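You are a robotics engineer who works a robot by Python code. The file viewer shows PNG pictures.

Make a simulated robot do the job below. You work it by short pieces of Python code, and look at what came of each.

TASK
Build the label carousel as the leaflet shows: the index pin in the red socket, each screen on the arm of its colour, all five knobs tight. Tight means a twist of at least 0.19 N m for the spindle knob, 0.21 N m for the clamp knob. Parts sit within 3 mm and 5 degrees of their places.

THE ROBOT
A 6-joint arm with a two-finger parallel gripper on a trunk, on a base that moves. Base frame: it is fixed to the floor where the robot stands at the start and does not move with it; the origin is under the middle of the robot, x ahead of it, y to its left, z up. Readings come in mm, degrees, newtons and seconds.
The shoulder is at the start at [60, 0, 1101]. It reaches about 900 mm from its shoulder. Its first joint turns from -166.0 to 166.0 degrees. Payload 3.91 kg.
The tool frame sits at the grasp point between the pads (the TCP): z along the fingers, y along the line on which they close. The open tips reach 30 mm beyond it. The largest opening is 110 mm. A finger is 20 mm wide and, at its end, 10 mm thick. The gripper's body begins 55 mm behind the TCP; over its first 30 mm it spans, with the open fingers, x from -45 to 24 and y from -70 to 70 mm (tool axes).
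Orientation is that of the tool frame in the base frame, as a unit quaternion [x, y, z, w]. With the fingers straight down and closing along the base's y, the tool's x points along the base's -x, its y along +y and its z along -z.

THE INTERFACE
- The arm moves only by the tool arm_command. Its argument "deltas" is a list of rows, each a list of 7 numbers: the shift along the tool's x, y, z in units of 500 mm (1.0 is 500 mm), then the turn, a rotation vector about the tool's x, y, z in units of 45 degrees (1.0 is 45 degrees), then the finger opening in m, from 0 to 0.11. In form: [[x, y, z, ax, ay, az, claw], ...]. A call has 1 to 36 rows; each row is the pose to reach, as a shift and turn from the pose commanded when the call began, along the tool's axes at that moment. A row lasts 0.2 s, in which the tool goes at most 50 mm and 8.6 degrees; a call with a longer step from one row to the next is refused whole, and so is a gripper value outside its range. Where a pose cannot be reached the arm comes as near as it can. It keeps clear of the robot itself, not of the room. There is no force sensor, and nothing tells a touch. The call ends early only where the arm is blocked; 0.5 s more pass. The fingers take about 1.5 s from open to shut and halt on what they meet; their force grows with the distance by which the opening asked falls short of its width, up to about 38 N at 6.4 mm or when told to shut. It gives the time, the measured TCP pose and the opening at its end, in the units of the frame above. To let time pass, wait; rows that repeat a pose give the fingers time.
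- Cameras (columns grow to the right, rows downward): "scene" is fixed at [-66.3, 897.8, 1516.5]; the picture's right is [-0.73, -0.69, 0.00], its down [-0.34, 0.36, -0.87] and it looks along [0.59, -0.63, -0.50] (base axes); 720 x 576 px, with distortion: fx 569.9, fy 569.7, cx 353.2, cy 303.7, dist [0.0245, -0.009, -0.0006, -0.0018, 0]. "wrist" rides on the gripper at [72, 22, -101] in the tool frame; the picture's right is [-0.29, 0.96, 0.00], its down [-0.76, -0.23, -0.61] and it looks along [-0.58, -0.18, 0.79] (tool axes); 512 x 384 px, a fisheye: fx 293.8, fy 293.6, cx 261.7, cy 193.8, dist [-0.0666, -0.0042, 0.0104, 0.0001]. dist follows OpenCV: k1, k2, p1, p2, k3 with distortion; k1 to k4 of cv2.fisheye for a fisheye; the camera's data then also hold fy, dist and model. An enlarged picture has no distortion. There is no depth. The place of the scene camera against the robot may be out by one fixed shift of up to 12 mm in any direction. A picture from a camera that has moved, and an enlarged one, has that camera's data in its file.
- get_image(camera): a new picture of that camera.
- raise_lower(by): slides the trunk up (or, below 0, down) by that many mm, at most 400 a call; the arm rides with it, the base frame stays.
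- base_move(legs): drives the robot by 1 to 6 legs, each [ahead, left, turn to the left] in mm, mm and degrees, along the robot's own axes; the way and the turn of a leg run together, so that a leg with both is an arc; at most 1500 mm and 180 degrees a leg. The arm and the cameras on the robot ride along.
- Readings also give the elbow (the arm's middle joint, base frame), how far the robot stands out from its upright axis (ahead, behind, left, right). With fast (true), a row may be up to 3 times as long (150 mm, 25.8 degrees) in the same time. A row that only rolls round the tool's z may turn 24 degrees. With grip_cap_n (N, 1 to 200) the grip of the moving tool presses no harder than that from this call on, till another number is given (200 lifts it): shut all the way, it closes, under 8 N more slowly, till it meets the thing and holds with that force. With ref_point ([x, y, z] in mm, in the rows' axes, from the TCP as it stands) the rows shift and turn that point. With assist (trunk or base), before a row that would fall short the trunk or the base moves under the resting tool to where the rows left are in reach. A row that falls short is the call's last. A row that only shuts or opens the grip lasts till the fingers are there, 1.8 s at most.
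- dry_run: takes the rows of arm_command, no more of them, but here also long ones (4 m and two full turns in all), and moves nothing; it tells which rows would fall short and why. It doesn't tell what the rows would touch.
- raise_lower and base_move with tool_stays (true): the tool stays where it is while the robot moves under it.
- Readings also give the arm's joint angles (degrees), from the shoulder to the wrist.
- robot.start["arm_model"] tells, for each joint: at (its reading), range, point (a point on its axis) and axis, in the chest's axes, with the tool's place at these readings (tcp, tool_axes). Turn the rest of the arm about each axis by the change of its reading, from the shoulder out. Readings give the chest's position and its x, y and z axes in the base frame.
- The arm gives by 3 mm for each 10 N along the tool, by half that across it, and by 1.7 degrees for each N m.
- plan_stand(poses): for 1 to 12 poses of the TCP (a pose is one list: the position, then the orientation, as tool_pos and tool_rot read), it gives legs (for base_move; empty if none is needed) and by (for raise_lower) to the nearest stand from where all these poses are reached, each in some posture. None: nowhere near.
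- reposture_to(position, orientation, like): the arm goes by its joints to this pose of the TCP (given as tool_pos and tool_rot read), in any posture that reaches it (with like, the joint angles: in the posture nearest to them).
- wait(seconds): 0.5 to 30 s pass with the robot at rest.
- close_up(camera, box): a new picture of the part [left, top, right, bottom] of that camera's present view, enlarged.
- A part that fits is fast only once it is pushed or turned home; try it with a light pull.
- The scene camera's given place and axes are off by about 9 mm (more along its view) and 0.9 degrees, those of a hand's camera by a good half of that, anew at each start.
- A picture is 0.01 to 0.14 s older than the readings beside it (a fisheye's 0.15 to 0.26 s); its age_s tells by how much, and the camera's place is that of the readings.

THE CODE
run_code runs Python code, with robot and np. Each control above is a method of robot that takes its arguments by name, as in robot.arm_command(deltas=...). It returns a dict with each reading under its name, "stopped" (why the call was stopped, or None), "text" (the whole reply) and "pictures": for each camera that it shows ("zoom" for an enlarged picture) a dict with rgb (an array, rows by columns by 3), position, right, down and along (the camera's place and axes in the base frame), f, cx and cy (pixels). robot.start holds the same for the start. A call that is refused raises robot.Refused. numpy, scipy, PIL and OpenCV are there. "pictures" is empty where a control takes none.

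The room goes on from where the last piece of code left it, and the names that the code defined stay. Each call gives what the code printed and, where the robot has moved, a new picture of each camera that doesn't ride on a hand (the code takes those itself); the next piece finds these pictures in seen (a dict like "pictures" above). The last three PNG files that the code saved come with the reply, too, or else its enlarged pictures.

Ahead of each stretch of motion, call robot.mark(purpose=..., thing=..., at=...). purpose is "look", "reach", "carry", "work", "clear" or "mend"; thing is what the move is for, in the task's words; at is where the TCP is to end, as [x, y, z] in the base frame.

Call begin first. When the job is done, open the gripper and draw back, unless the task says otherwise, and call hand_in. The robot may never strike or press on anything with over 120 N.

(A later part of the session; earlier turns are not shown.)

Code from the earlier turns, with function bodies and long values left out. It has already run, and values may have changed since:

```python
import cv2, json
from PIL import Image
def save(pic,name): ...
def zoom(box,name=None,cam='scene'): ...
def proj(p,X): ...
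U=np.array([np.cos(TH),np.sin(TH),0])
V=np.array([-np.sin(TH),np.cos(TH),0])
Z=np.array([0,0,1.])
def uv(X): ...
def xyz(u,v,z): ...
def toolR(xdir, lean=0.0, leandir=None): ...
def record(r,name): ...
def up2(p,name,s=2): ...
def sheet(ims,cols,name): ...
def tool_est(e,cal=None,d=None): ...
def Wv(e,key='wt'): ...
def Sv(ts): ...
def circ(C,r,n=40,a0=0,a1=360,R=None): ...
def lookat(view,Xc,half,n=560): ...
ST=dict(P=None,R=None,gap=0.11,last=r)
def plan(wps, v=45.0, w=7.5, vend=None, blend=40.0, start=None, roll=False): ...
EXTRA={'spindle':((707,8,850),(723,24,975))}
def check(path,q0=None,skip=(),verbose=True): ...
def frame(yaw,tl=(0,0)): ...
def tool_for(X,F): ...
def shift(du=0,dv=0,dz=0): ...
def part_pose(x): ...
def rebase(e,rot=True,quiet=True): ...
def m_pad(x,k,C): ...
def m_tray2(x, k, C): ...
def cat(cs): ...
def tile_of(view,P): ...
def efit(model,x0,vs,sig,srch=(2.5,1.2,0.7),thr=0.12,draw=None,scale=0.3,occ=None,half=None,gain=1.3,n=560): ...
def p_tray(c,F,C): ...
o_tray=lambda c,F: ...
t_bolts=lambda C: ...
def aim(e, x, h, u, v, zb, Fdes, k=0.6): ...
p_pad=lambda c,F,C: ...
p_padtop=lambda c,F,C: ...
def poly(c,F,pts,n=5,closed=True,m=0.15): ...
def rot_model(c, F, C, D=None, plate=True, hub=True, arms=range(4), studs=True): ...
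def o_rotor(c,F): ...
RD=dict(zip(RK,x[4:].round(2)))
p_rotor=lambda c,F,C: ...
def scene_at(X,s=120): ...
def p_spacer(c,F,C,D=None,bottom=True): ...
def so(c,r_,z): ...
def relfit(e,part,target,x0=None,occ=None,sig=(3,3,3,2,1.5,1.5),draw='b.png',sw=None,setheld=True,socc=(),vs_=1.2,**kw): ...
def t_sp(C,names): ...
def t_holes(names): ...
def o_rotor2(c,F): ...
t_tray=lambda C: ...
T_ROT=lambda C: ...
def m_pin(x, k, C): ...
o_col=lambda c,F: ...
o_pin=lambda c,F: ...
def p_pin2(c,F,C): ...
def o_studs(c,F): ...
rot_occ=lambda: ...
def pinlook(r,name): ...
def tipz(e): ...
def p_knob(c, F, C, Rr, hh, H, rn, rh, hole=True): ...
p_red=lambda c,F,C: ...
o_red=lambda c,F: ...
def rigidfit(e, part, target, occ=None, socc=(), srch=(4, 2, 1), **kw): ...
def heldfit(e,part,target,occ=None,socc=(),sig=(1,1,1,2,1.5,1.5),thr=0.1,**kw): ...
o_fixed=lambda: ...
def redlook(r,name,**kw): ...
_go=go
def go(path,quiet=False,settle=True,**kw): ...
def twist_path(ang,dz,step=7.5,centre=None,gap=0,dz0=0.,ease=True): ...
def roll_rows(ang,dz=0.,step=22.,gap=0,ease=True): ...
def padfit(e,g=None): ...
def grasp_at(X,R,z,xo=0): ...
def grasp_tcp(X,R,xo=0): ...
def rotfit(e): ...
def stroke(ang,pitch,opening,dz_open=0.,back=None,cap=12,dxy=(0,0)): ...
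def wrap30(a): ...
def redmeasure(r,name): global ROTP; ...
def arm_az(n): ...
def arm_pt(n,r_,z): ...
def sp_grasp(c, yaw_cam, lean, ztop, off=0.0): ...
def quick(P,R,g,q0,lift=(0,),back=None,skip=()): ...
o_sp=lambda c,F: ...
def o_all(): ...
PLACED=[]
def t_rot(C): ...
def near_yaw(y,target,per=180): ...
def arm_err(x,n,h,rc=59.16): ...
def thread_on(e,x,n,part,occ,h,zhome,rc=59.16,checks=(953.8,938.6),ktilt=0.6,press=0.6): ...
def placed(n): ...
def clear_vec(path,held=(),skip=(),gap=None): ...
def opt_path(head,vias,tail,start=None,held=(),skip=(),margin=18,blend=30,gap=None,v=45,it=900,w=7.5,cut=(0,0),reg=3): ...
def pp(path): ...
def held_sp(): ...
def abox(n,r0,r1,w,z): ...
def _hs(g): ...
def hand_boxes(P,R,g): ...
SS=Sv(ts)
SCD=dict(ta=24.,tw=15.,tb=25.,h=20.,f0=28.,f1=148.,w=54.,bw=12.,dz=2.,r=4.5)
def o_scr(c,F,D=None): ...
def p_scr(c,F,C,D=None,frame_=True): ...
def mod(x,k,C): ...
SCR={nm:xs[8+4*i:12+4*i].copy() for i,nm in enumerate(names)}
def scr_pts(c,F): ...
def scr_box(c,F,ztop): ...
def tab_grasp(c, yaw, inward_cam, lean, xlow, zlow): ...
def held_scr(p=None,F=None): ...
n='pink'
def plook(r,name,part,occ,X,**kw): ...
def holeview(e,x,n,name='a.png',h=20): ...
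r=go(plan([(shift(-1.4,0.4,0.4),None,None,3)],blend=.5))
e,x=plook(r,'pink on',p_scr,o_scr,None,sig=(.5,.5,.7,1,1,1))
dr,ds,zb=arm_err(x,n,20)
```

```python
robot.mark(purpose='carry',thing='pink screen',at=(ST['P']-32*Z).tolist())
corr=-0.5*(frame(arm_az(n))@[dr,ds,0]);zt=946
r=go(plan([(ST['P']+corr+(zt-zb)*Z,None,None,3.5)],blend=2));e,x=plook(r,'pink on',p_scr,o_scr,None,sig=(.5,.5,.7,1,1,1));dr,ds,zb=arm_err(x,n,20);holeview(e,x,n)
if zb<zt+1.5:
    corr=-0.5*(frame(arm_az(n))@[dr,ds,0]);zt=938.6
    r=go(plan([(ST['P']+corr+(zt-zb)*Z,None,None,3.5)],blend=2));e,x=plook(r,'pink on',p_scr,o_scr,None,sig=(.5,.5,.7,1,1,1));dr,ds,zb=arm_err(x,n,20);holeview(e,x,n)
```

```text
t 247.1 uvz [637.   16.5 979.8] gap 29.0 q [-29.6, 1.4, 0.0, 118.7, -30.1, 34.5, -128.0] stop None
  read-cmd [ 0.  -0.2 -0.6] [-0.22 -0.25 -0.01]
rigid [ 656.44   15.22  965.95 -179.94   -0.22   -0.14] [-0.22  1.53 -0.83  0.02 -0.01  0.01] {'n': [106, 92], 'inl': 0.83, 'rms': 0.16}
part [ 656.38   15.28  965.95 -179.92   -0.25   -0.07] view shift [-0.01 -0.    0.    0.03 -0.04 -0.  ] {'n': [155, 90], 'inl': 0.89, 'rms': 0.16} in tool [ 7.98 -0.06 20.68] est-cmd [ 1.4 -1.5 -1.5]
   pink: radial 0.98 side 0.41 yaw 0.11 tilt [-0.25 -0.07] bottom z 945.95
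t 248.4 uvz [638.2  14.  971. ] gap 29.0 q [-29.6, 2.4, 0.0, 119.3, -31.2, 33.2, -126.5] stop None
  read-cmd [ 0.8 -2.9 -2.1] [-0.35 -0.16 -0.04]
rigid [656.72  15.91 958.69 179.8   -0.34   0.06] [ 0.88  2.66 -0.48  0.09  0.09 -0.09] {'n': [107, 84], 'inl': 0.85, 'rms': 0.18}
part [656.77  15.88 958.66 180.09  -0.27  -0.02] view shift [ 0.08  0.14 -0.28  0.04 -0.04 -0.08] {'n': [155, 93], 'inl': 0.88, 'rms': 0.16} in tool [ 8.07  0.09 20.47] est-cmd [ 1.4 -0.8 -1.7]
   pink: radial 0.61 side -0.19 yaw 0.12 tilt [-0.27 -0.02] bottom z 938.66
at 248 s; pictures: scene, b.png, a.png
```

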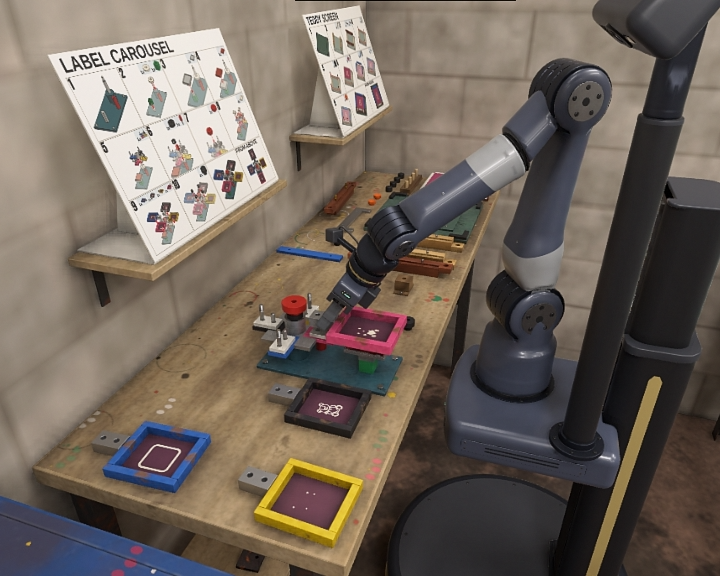

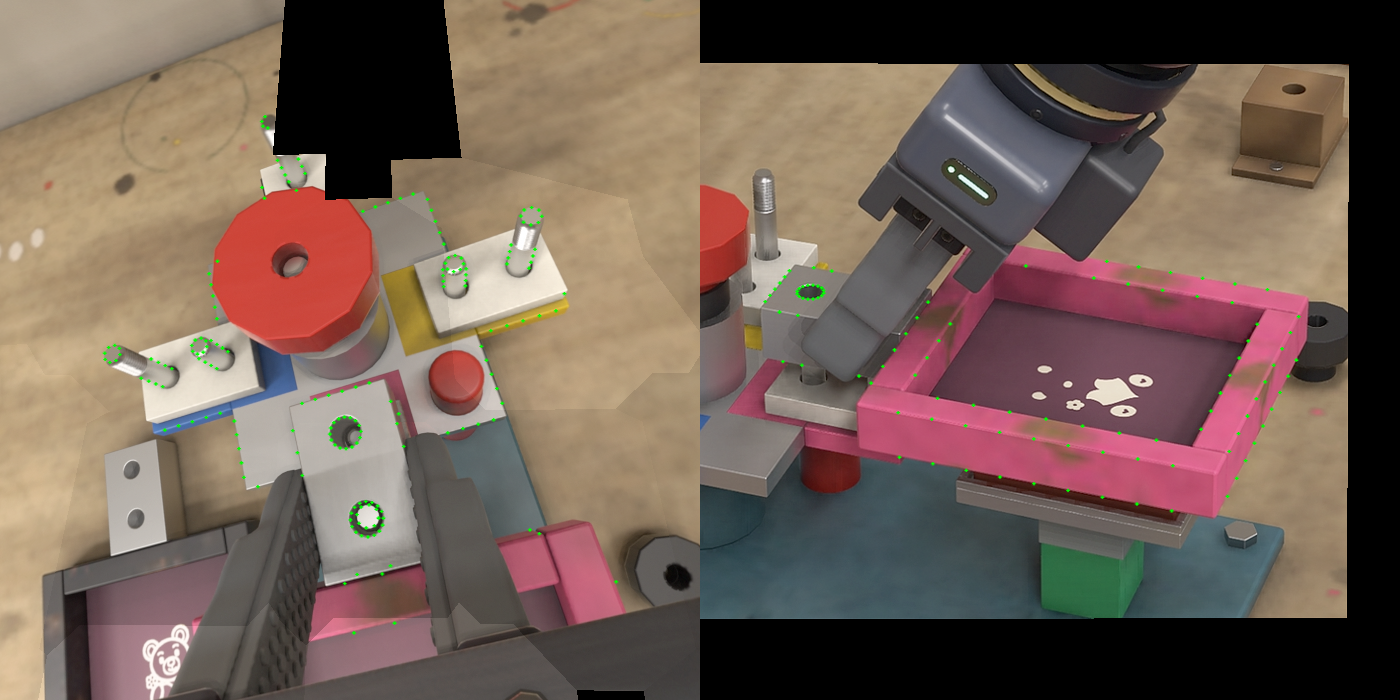

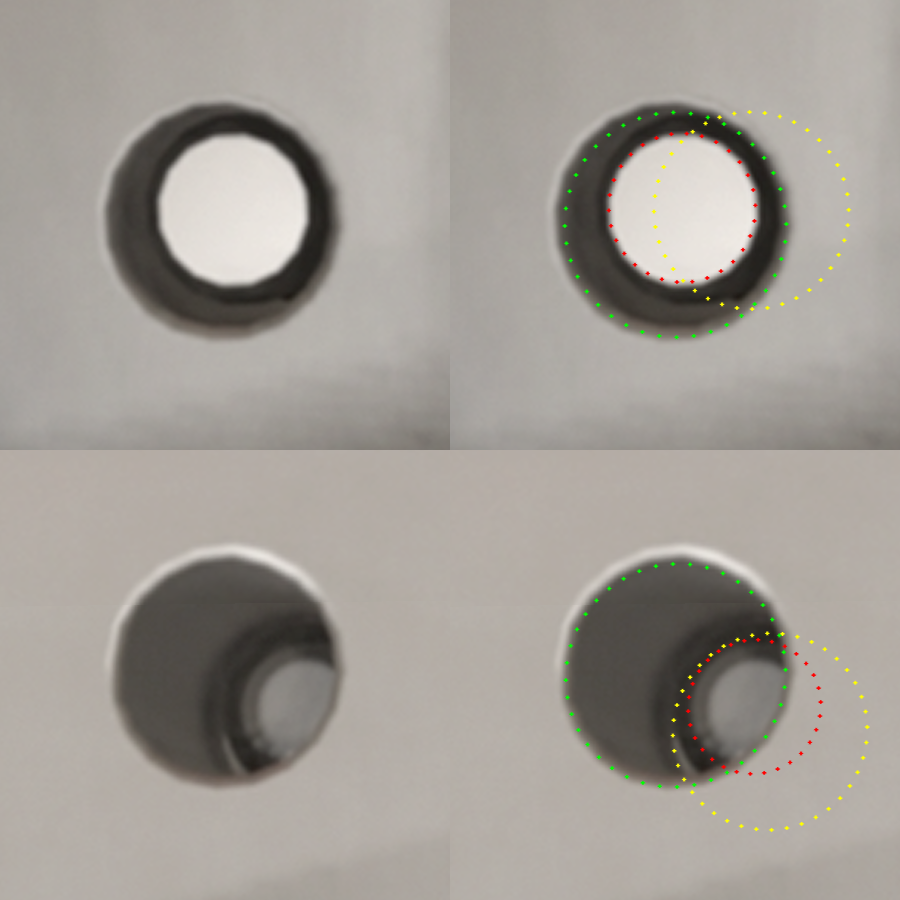

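```python
corr=-0.4*(frame(arm_az(n))@[dr-.3,ds,0]);zhome=923.3
r=go(plan([(ST['P']+corr+(zhome-zb+3)*Z,None,None,9),(ST['P']+corr+(zhome-zb-.6)*Z,None,None,3.5)],blend=2));e,x=plook(r,'pink home',p_scr,o_scr,None,sig=(.5,.5,.7,1,1,1));dr,ds,zb=arm_err(x,n,20)
```

```text
t 249.7 uvz [638.7  14.3 957.4] gap 29.0 q [-29.6, 4.4, 0.0, 120.6, -34.0, 30.4, -123.2] stop None
  read-cmd [ 1.2 -2.5  0.3] [-0.13 -0.12  0.03]
rigid [ 657.05   16.16  943.88 -179.67   -0.23   -0.06] [-0.05  2.13 -1.24 -0.02 -0.07 -0.08] {'n': [99, 70], 'inl': 0.74, 'rms': 0.17}
part [ 657.17   16.15  943.83 -179.93   -0.26   -0.  ] view shift [-0.2  -0.15  0.2  -0.03  0.01  0.09] {'n': [156, 90], 'inl': 0.86, 'rms': 0.16} in tool [ 8.21 -0.03 20.84] est-cmd [ 1.4 -0.7 -0.3]
   pink: radial 0.22 side -0.45 yaw 0.10 tilt [-0.26 -0.  ] bottom z 923.83
at 250 s; pictures: scene, b.png
```

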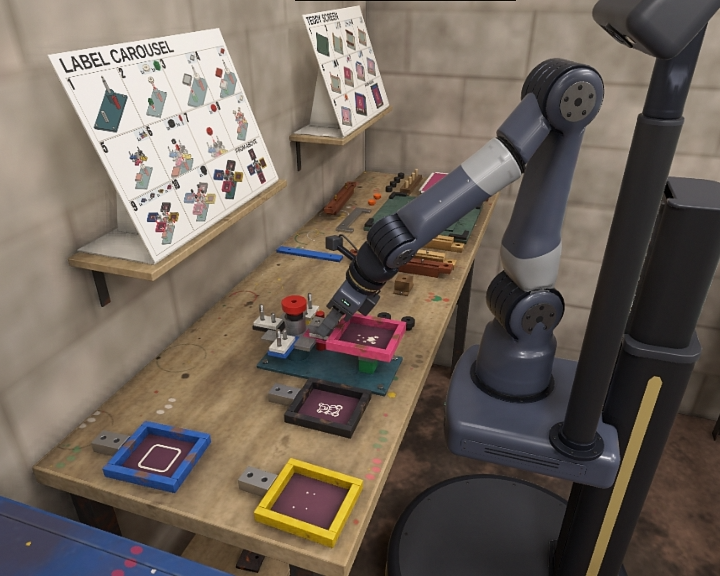

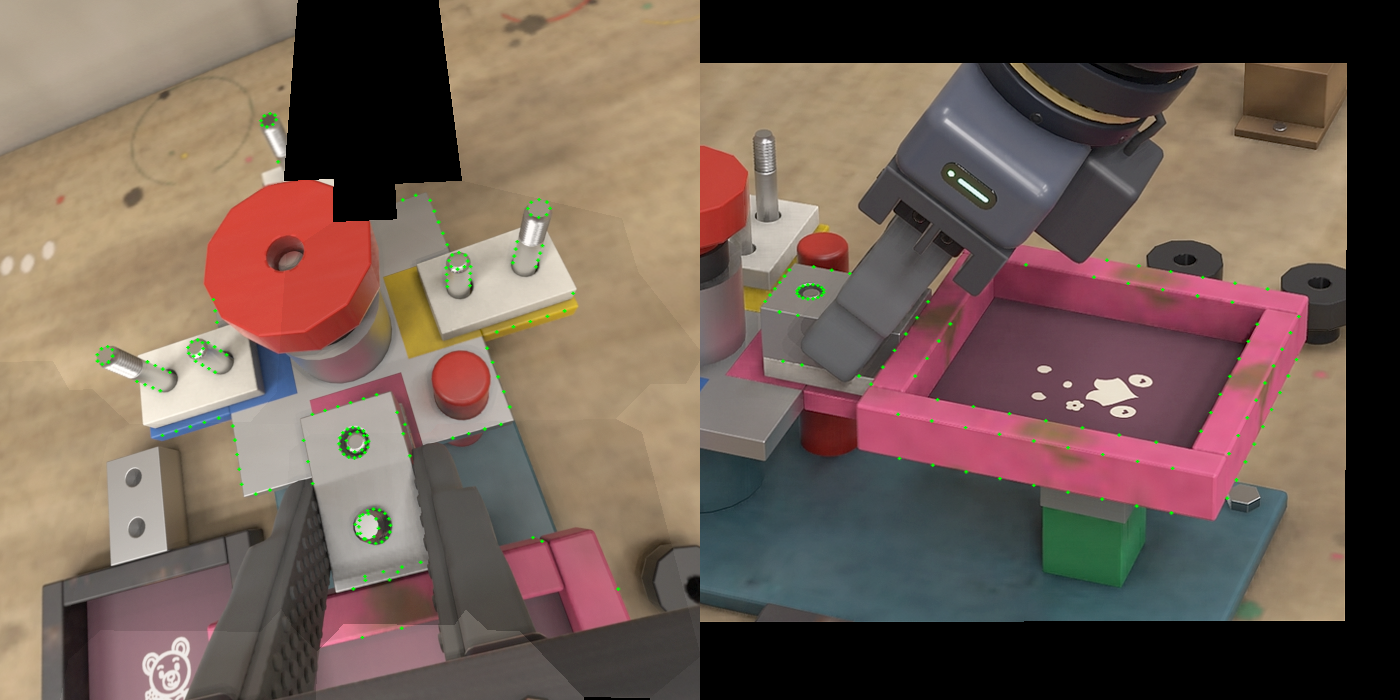

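```python
ePk=e;P,R=tool_est(e)
zz=scene_at(P+R@[0,0,-130],130);v_=Sv(zz)
p=lookat(v_,P+R@[0,0,-130],115,1100);im=(255*(p['rgb']/255.)**(1/1.6)).astype(np.uint8);raw=im.copy()
def dr_(Pts,col,r=20):
    for q in proj(p,np.array(Pts)): cv2.circle(im,(int(q[0]*16),int(q[1]*16)),r,col,-1,cv2.LINE_AA,4)
d=(P+R@[0,0,-130]-p['position']);t=np.cross(R[:,2],d);t/=np.linalg.norm(t)
for z in range(-210,-90,10):
    dr_([P+R[:,2]*z+t*a for a in(-50,-45,-35,-30,30,35,45,50)],(255,255,0));dr_([P+R[:,2]*z+t*a for a in(-40,40)],(0,255,0) if z%50 else (255,0,0),35)
for a in(-24,24):
    dr_([P+R@[a,-68,z] for z in range(-110,-54,5)],(0,255,255))
dr_([P+R@[-45,-20,z] for z in range(-110,-54,5)],(255,0,255))
Image.fromarray(im).save('a.png')
```

```text
at 250 s; pictures: a.png
```

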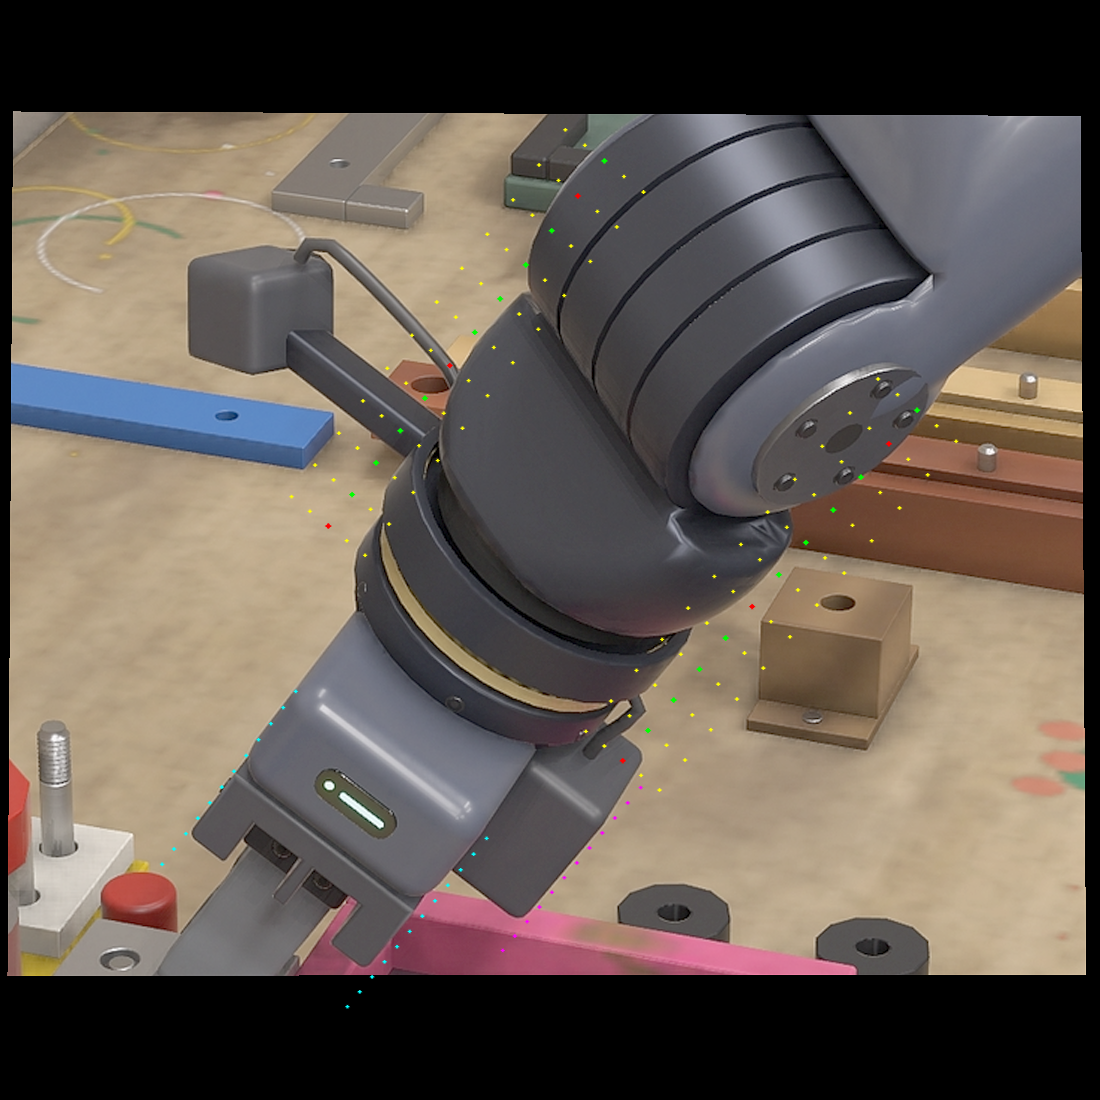

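```python
def _hs(g):
    o=[]
    for sy in(-1,1):
        for z in(25,10,-10,-30,-50):
            for x in(-5,5): o.append(((x,sy*(g/2+5+(2 if z<15 else 0)),z),5.5+(2 if z<15 else 0),'finger'))
    for x in(-18,18):
        for y in(-63,-52,-42,-30,-15,0,15,30,42,52,63):
            for z in(-61,-72,-84,-96): o.append(((x,y,z),7,'body'))
    for y in(-13,0,13):
        for z in(-63,-85,-101): o.append(((-39,y,z),7.5,'body'))
    o+=[((0,0,z),r_,'flange') for z,r_ in((-110,35),(-122,36),(-135,36),(-148,39),(-162,41))]+[((86,26,-121),24,'cam'),((75,23,-104),14,'cam'),((55,17,-125),12,'cam')]
    return o
def scr_placed(n):
    c=arm_pt(n,59.16,943.5);F=frame(arm_az(n));PLACED.extend(o_scr(c,F));EXTRA['tab '+n]=abox(n,35,86,15,943.6);EXTRA['frame '+n]=abox(n,85.3,205.5,55,941.3);EXTRA['frame '+n][0][2]=922
scr_placed('pink');n='black';s=SCR[n];rebase(e,rot=False);P0=ST['P'];R0=ST['R'];st=(P0,R0,37)
Pg,Rg=tab_grasp(xyz(*s[:3]),s[3],True,4.5,4,17.3);Pp=Pg+26*Z;print(uv(Pg))
def clr(path,held=(),lim=30,skip=()):
    d,ks=clear_vec(path,held,skip);print({k:(round(float(v)),int(i)) for k,v,i in zip(ks,d.min(0),d.argmin(0)) if v<lim});return d.min()
clr([(Pg+h*Z,Rg,42) for h in(0,15,30,60)])
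c_=xyz(*s[:3]);F_=frame(s[3]);Hp=Rg.T@(c_-Pg);HF=Rg.T@F_
Rh=frame(arm_az(n))@HF.T
for z in(983,943.5):
    Ph=arm_pt(n,59.16,z)-Rh@Hp;print(uv(Ph));clr([(Ph,Rh,30)],lim=25);quick(Ph,Rh,30,[-15,26,0,80,-3,64,18])
path=opt_path([(P0+42*Z-14*U,None,None,20)],[(640,95,1000,360,-18,42),(662,145,965,360,0,46)],[(Pp,Rg,46,25)],start=st,cut=(3,0),it=700,skip=('stud pink','in pink','sp pink','tab pink','lying black'),margin=16)
c=check(path[1:]);pp(path)
```

```text
[673.1 142.2 882.6]
{'stud blue': (9, 0), 'sq': (22, 0), 'armV': (14, 0), 'in blue': (14, 0), 'sp blue': (12, 0), 'lying black': (-18, 0), 'frame pink': (23, 0)}
[787.3  15.5 996.4]
{'shelf': (12, 0), 'leaflet': (16, 0), 'stud black': (15, 0)}
1 rows; bad 0 q end [-15.  31.  72.  -1.  72.  16.] j5 min 64.0 j6 16.0 18.0 dq [0. 5. 8. 2. 8. 2.] {'shelf': (12.2, 'body', 0), 'leaflet': (19.4, 'flange', 0), 'leaflet hi': (59.4, 'wrist', 0), 'knob': (35.4, 'finger', 0), 'stud black': (15.1, 'finger', 0), 'sq': (52.2, 'finger', 0), 'armU': (49.6, 'finger', 0), 'in black': (30.8, 'finger', 0), 'sp black': (42.3, 'finger', 0)}
[787.3  15.5 956.9]
{'shelf': (14, 0), 'leaflet': (16, 0), 'stud black': (10, 0), 'sq': (18, 0), 'armU': (10, 0), 'in black': (16, 0), 'sp black': (4, 0)}
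1 rows; bad 0 q end [-15.  33.  76.  -1.  66.  16.] j5 min 64.0 j6 16.0 18.0 dq [0. 7. 4. 2. 2. 2.] {'shelf': (14.4, 'flange', 0), 'leaflet': (20.3, 'flange', 0), 'knob': (32.4, 'finger', 0), 'stud black': (10.5, 'finger', 0), 'sq': (17.8, 'finger', 0), 'armU': (10.1, 'finger', 0), 'armV': (46.2, 'finger', 0), 'in yellow': (58.6, 'finger', 0), 'sp yellow': (49.9, 'finger', 0), 'in black': (16.4, 'finger', 0), 'sp black': (4.0, 'finger', 0), 'in blue': (58.6, 'finger', 0), 'sp blue': (49.9, 'finger', 0)}
vias [[646.0, 83.0, 984.0, 360.0, -17.0], [663.0, 128.0, 947.0, 360.0, -3.0]] cost 333 1s
9 rows; bad 0 q end [ -33.   34.   84.    3.   65. -147.] j5 min 30.0 j6 -147.0 -123.0 dq [1. 7. 7. 7. 6. 4.] {'knob': (28.2, 'body', 6), 'pin': (24.2, 'finger', 0), 'tray': (42.4, 'finger', 0), 'stud pink': (5.2, 'finger', 2), 'sq': (23.0, 'finger', 5), 'armU': (33.4, 'finger', 0), 'armV': (14.8, 'finger', 8), 'sp yellow': (59.2, 'finger', 0), 'sp blue': (18.9, 'finger', 8), 'in pink': (24.4, 'finger', 0), 'sp pink': (26.6, 'finger', 0), 'tab pink': (8.1, 'finger', 0), 'frame pink': (11.1, 'finger', 0), 'stud blue': (12.5, 'body', 8), 'in blue': (25.5, 'body', 8), 'lying black': (8.3, 'finger', 8)}
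637 16 962 x0 | 631 16 978 x0 | 628 21 992 x0 | 633 42 993 x0 | 642 72 985 x0 | 651 97 972 x0 | 659 118 954 x0 | 666 132 934 x0 | 671 139 915 x0 | 673 142 908 x0
at 250 s; pictures: none, as the robot has not moved
```

```python
path=plan([(P0+50*Z-14*U,None,None,22),(xyz(644,90,992),toolR(360,-17),42,45),(xyz(663,136,950),toolR(360,-1),46,45),(Pp,Rg,46,22)],start=st,blend=25)
c=check(path[1:]);pp(path)
if c['bad']==0 and c['min']>7:
    robot.mark(purpose='clear',thing='pink screen',at=(P0+50*Z-14*U).tolist())
    _go([(P0,R0,37)]+path[:3],quiet=True)
    robot.mark(purpose='reach',thing='black screen',at=Pg.tolist())
    r=go(path[3:]);e=record(r,'black hover');e['sp']=zoom([260,345,385,445])
    x=relfit(e,p_scr,None,x0=[*s,0,0],occ=o_scr,socc=o_all(),sig=(1,1,.2,1,.01,.01),setheld=False,vs_=2,srch=(4,2,1,.7),thr=.08);up2(e['w'],'a.png')
    save(scene_at(xyz(650,60,940),140),'c.png')
```

```text
10 rows; bad 0 q end [ -33.   34.   84.    3.   65. -147.] j5 min 30.0 j6 -147.0 -123.0 dq [2. 6. 7. 6. 6. 4.] {'knob': (31.4, 'body', 8), 'pin': (24.7, 'finger', 0), 'tray': (44.0, 'finger', 0), 'stud pink': (13.4, 'finger', 0), 'sq': (31.0, 'finger', 5), 'armU': (34.8, 'finger', 0), 'sp yellow': (59.4, 'finger', 0), 'sp blue': (18.9, 'finger', 9), 'in pink': (24.9, 'finger', 0), 'sp pink': (28.0, 'finger', 0), 'tab pink': (9.3, 'finger', 0), 'frame pink': (12.7, 'finger', 0), 'stud blue': (12.5, 'body', 9), 'armV': (14.8, 'finger', 9), 'in blue': (25.5, 'body', 9), 'lying black': (8.3, 'finger', 9)}
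637 16 962 x0 | 632 16 979 x0 | 627 17 998 x0 | 630 35 1002 x0 | 638 67 996 x0 | 646 94 986 x0 | 654 115 968 x360 | 661 131 950 x0 | 667 138 931 x0 | 671 141 914 x0 | 673 142 908 x0
t 253.8 uvz [672.8 142.1 907.4] gap 45.0 q [-32.6, 34.2, 0.0, 84.4, 2.6, 65.3, -147.3] stop None
  read-cmd [-0.3 -0.1 -1.2] [-0.23 -0.1  -0.03]
part [ 685.01  141.93  869.09 -180.18    0.      0.  ] view shift [ 1.81  1.06 -0.24  0.   -0.02  0.06] {'n': [64, 92], 'inl': 0.89, 'rms': 0.16} in tool [12.93 -0.15 36.97] est-cmd [ 1.9 -0.3 -1.6]
at 254 s; pictures: scene, b.png, a.png, c.png
```

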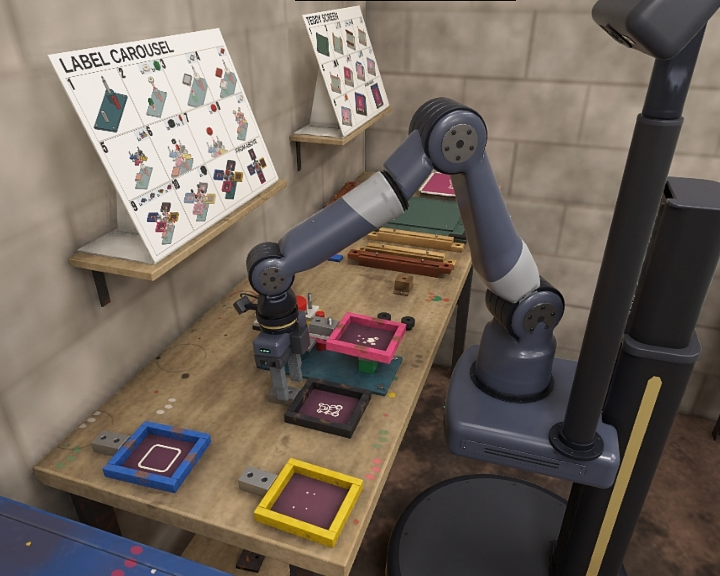

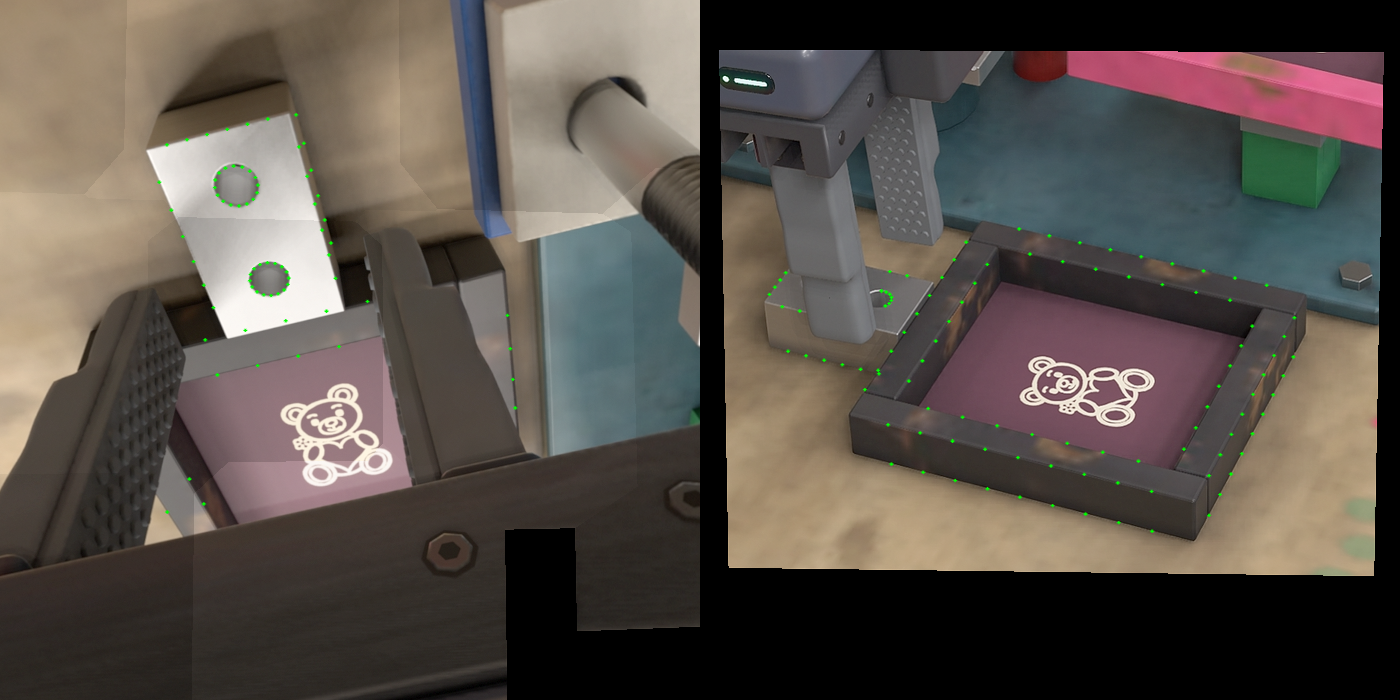

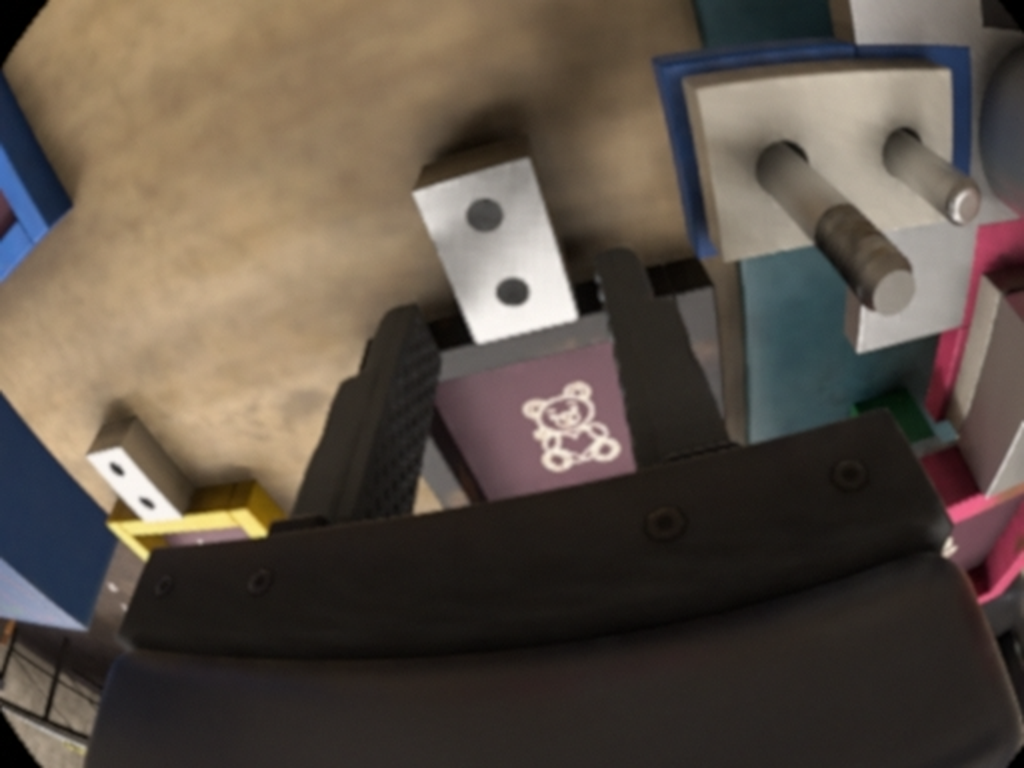

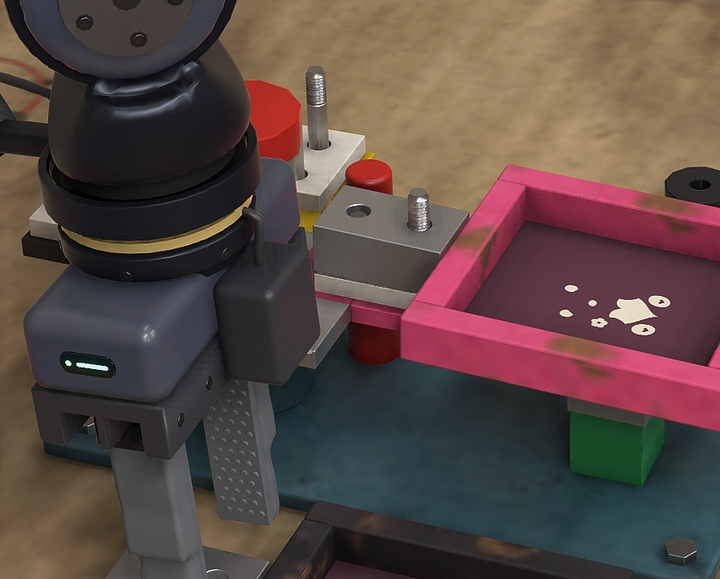

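```python
s=x[:4];SCR[n]=s.copy();rebase(e);Pg,Rg=tab_grasp(xyz(*s[:3]),s[3],True,4.5,3.8,17.0)
path=plan([(Pg+14*Z,Rg,43,12),(Pg,Rg,40,8)],blend=4);clr(path)
r=go(path+[(Pg,Rg,0)],settle=False)
e=record(r,'black grip');e['sp']=zoom([260,345,385,445]);up2(e['w'],'a.png')
P,R=tool_est(e);keys=['f0','f1','w','bw','dz']
def mod(x,k,C):
    D=dict(SCD);D.update(zip(keys,x[:5]));return p_scr(xyz(*x[5:8]),frame(x[8]),C,D)
xs,o=efit(mod,[SCD[k] for k in keys]+list(s),[[SS[1]]],[1,1,2,1,.3,1,1,.1,1],occ=o_scr(xyz(*s[:3]),frame(s[3])),draw='c.png',thr=.05,gain=2,n=900,srch=(3,1.5,.8));print(xs.round(2),o)
x=relfit(e,p_scr,None,x0=[*s,0,0],occ=o_scr,socc=o_all(),sig=(1,1,.2,1,.3,.3),thr=.08)
```

```text
{'stud blue': (9, 2), 'sq': (22, 3), 'armV': (14, 0), 'in blue': (13, 3), 'sp blue': (12, 3), 'lying black': (-18, 3), 'frame pink': (23, 3)}
t 255.3 uvz [670.9 141.1 882.9] gap 29.5 q [-32.8, 35.9, 0.0, 86.4, 2.5, 61.2, -146.9] stop None
  read-cmd [-2.7 -0.9  0.1] [ 0.03 -0.29 -0.19]
[  25.97  146.13   55.01   11.72    2.63  684.81  142.04  869.09 -180.07] {'n': [130], 'inl': 0.95, 'rms': 0.14}
part [ 684.87  141.77  869.12 -180.3     0.05    0.16] view shift [ 2.    0.52 -1.65  0.01  0.    0.01] {'n': [53, 90], 'inl': 0.91, 'rms': 0.16} in tool [13.24 -0.07 13.54] est-cmd [-0.9 -0.2  0.8]
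at 255 s; pictures: scene, a.png, c.png, b.png
```

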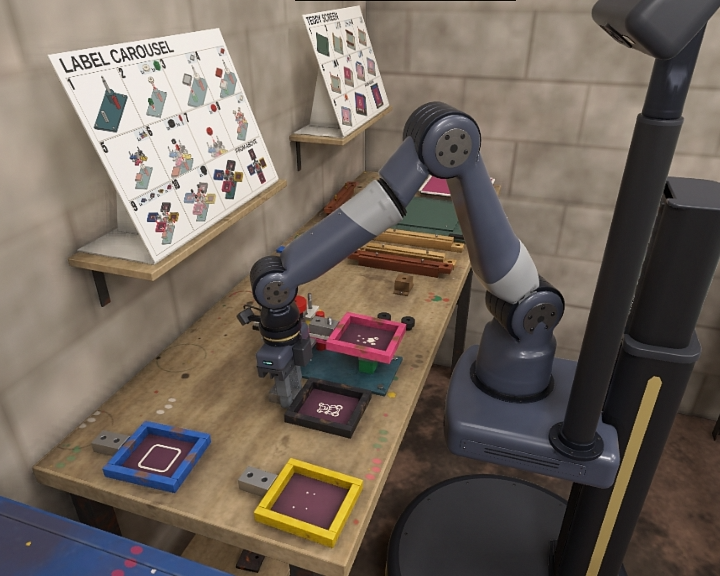

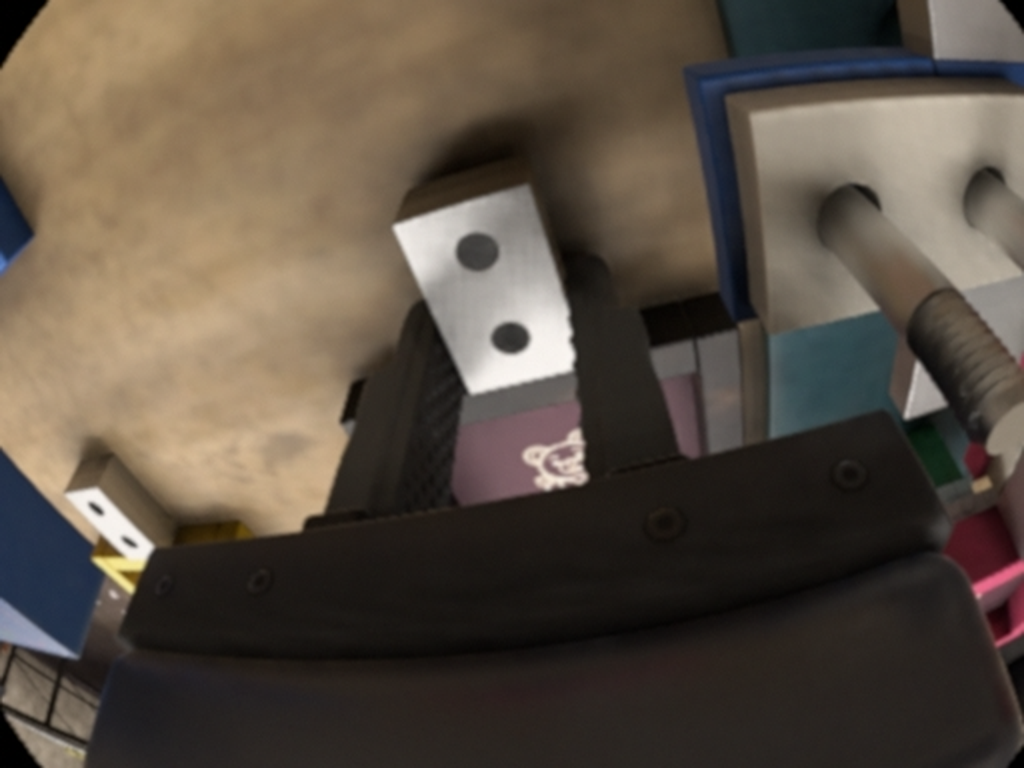

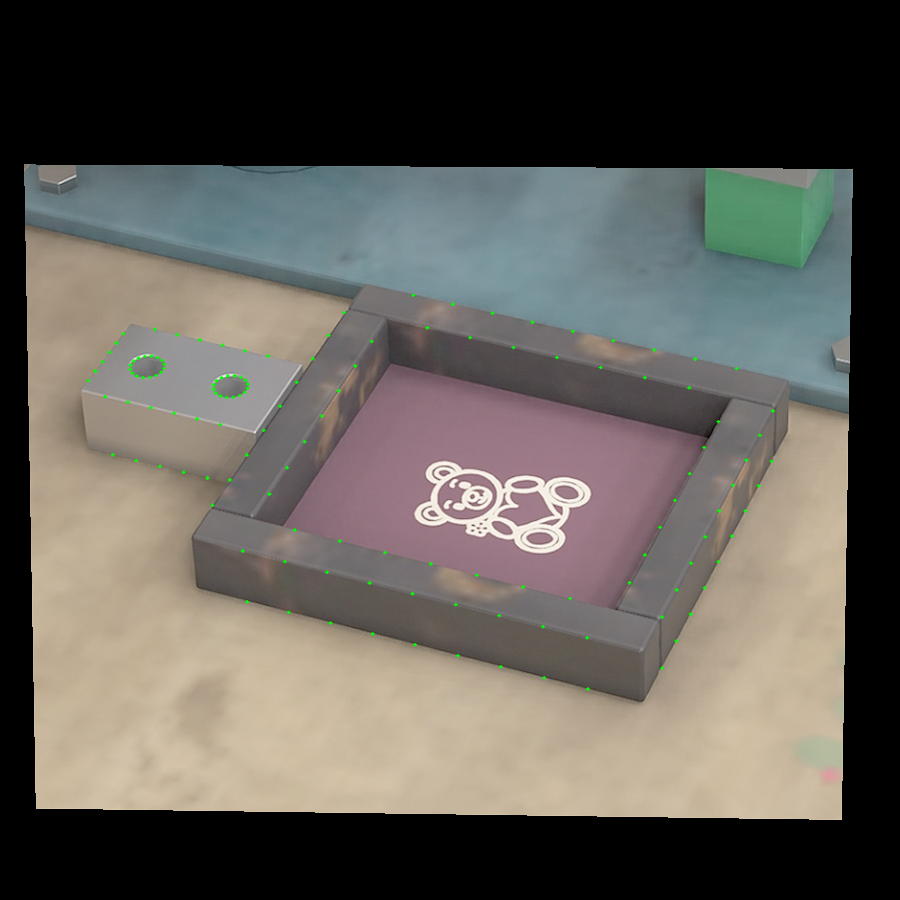

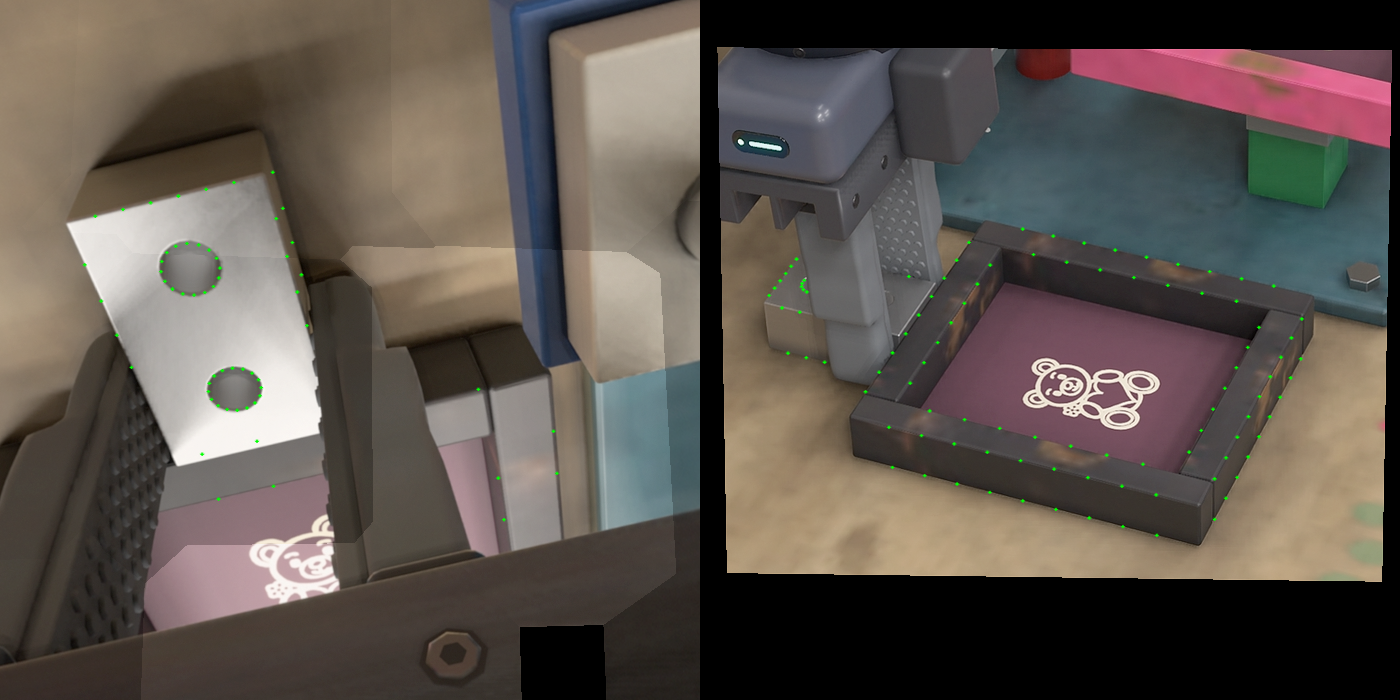

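```python
_p_scr0=p_scr
def p_scr(c,F,C,D=None,frame_=True):
    D=D or SCD;out=[]
    for P_,T_ in _p_scr0(c,F,C,D,frame_):
        l=(P_-c)@F;m=~((np.abs(l[:,0]-D['f0'])<.3)&(np.abs(l[:,1])<17))
        if m.any(): out.append((P_[m],T_[m]))
    return out
x=relfit(e,p_scr,None,x0=x,occ=o_scr,socc=o_all(),sig=(1,1,.2,1,.3,.3),thr=.08,draw=None)
rebase(e);EXTRA.pop('lying black');P0=ST['P']
Ph,Rh=tool_for(arm_pt(n,59.16,957.6+20+4.5),frame(arm_az(n)));print(uv(Ph),arm_az(n))
path=opt_path([(P0+25*Z+2*V-1*U,None,None,14)],[(676,165,975,335,4.5,-1),(725,140,998,275,4.5,-1),(775,75,998,215,4.5,-1)],[(Ph+3*Z,Rh,None,30),(Ph,Rh,None,5)],held=held_scr(),cut=(2,3),it=900,margin=14)
c=check(path);pp(path);clr(path,held_scr())
```

```text
part [ 684.91  141.73  869.1  -180.27    0.08    0.13] view shift [-0.52  0.2  -0.88  0.01  0.02  0.  ] {'n': [63, 86], 'inl': 0.95, 'rms': 0.16} in tool [13.74  0.17 12.64] est-cmd [-1.5  0.  -0.1]
[788.5  15.3 995.7] -0.03016802990005374
vias [[701.0, 150.0, 952.0, 328.0, 4.0], [745.0, 130.0, 985.0, 279.0, 5.0], [788.0, 62.0, 996.0, 197.0, 9.0]] cost 508 16s
28 rows; bad 0 q end [-14.  31.  72.  -1.  73.  16.] j5 min 61.0 j6 -147.0 16.0 dq [2. 1. 2. 1. 2. 7.] {'knob': (32.5, 'body', 0), 'stud blue': (10.6, 'body', 0), 'stud pink': (53.7, 'body', 0), 'sq': (26.7, 'body', 0), 'armU': (48.0, 'body', 0), 'armV': (19.8, 'finger', 0), 'in blue': (15.7, 'body', 0), 'sp blue': (17.5, 'body', 0), 'in pink': (53.8, 'body', 0), 'sp pink': (48.5, 'body', 0), 'tab pink': (42.4, 'body', 0), 'frame pink': (22.5, 'body', 0), 'shelf': (9.8, 'body', 26), 'leaflet': (17.0, 'flange', 27), 'stud black': (8.4, 'finger', 25), 'in black': (30.1, 'finger', 25), 'sp black': (41.5, 'finger', 27), 'leaflet hi': (56.9, 'wrist', 27)}
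672 142 887 x359 | 671 143 899 x359 | 674 144 911 x356 | 680 145 922 x349 | 687 147 932 x341 | 694 148 943 x334 | 701 148 951 x327 | 708 146 957 x319 | 714 143 962 x312 | 721 140 967 x305 | 728 137 972 x297 | 735 134 977 x290 | 741 130 981 x283 | 746 126 984 x275 | 750 120 986 x268 | 754 114 987 x260 | 758 108 988 x253 | 762 102 989 x246 | 766 96 990 x238 | 769 90 991 x231 | 773 84 992 x224 | 777 78 993 x216 | 781 72 994 x209 | 784 65 995 x202 | 787 53 996 x194 | 788 36 997 x187 | 788 17 998 x180 | 788 15 995 x180
{'shelf': (10, 26), 'leaflet': (13, 27), 'knob': (10, 25), 'stud black': (4, 27), 'stud blue': (11, 0), 'sq': (24, 0), 'armV': (18, 7), 'in black': (19, 27), 'in blue': (16, 0), 'sp blue': (14, 8), 'frame pink': (23, 0)}
at 255 s; pictures: none, as the robot has not moved
```

```python
path=plan([(P0+25*Z+3*V-1*U,None,None,14),(xyz(695,156,956),toolR(328,4.5),None,45),(xyz(742,135,990),toolR(279,4.5),None,45),(xyz(778,72,999),toolR(205,4.5),None,45),(Ph+2.5*Z,Rh,None,22),(Ph,Rh,None,4)],blend=25)
c=check(path);m=clr(path,held_scr());d,ks=clear_vec(path,held_scr());print(d[:,ks.index('shelf')].round(),d[:,ks.index('stud black')].round())
if c['bad']==0 and c['min']>8.5 and m>3.5:
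    robot.mark(purpose='carry',thing='black screen',at=(Ph-39*Z).tolist())
    r=go(path);e,x=plook(r,'black over arm',p_scr,o_scr,None);arm_err(x,n,20);up2(e['w'],'a.png');save(scene_at(xyz(800,15,1100),150),'c.png')
```

```text
28 rows; bad 0 q end [-14.  31.  72.  -1.  73.  16.] j5 min 61.0 j6 -147.0 16.0 dq [2. 1. 2. 1. 2. 7.] {'knob': (32.6, 'body', 0), 'stud blue': (10.6, 'body', 0), 'stud pink': (53.8, 'body', 0), 'sq': (26.8, 'body', 0), 'armU': (48.1, 'body', 0), 'armV': (19.9, 'finger', 0), 'in blue': (15.8, 'body', 0), 'sp blue': (17.5, 'body', 0), 'in pink': (53.9, 'body', 0), 'sp pink': (48.6, 'body', 0), 'tab pink': (42.5, 'body', 0), 'frame pink': (22.6, 'body', 0), 'shelf': (10.1, 'body', 26), 'leaflet': (17.0, 'flange', 27), 'stud black': (9.6, 'finger', 25), 'in black': (29.1, 'finger', 25), 'sp black': (41.5, 'finger', 27), 'leaflet hi': (56.8, 'wrist', 26)}
{'shelf': (10, 26), 'leaflet': (13, 27), 'knob': (6, 25), 'stud black': (4, 27), 'stud blue': (11, 0), 'sq': (24, 0), 'armV': (20, 0), 'in black': (19, 27), 'in blue': (16, 0), 'sp blue': (17, 0), 'frame pink': (23, 0)}
[97. 96. 86. 76. 68. 62. 59. 58. 59. 61. 52. 44. 37. 32. 27. 24. 22. 20. 19. 18. 17. 17. 18. 15. 12. 11. 10. 12.] [ 84.  90.  94.  95.  97. 100. 104. 107. 109. 106. 100.  94.  88.  81.  75.  69.  63.  58.  54.  50.  46.  39.  30.  22.  13.   8.   6.   4.]
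t 261.4 uvz [786.7  13.  994.9] gap 29.1 q [-13.8, 31.2, 0.0, 72.3, -0.5, 72.8, 15.2] stop None
  read-cmd [-1.8 -2.3 -0.8] [-0.03  0.5   0.1 ]
rigid [775.07  14.01 980.99  -0.02   0.22   0.55] [ 1.71  0.91 -0.92  0.07  0.04 -0.09] {'n': [110, 86], 'inl': 0.88, 'rms': 0.18}
part [774.87  14.   981.11  -0.06   0.21   0.61] view shift [ 0.04  0.08  0.18 -0.01 -0.02 -0.01] {'n': [172, 101], 'inl': 0.92, 'rms': 0.15} in tool [13.98  0.08 12.68] est-cmd [-0.5 -1.5 -1. ]
   black: radial -1.04 side -1.47 yaw -0.03 tilt [0.21 0.61] bottom z 961.11
at 261 s; pictures: scene, b.png, a.png, c.png
```

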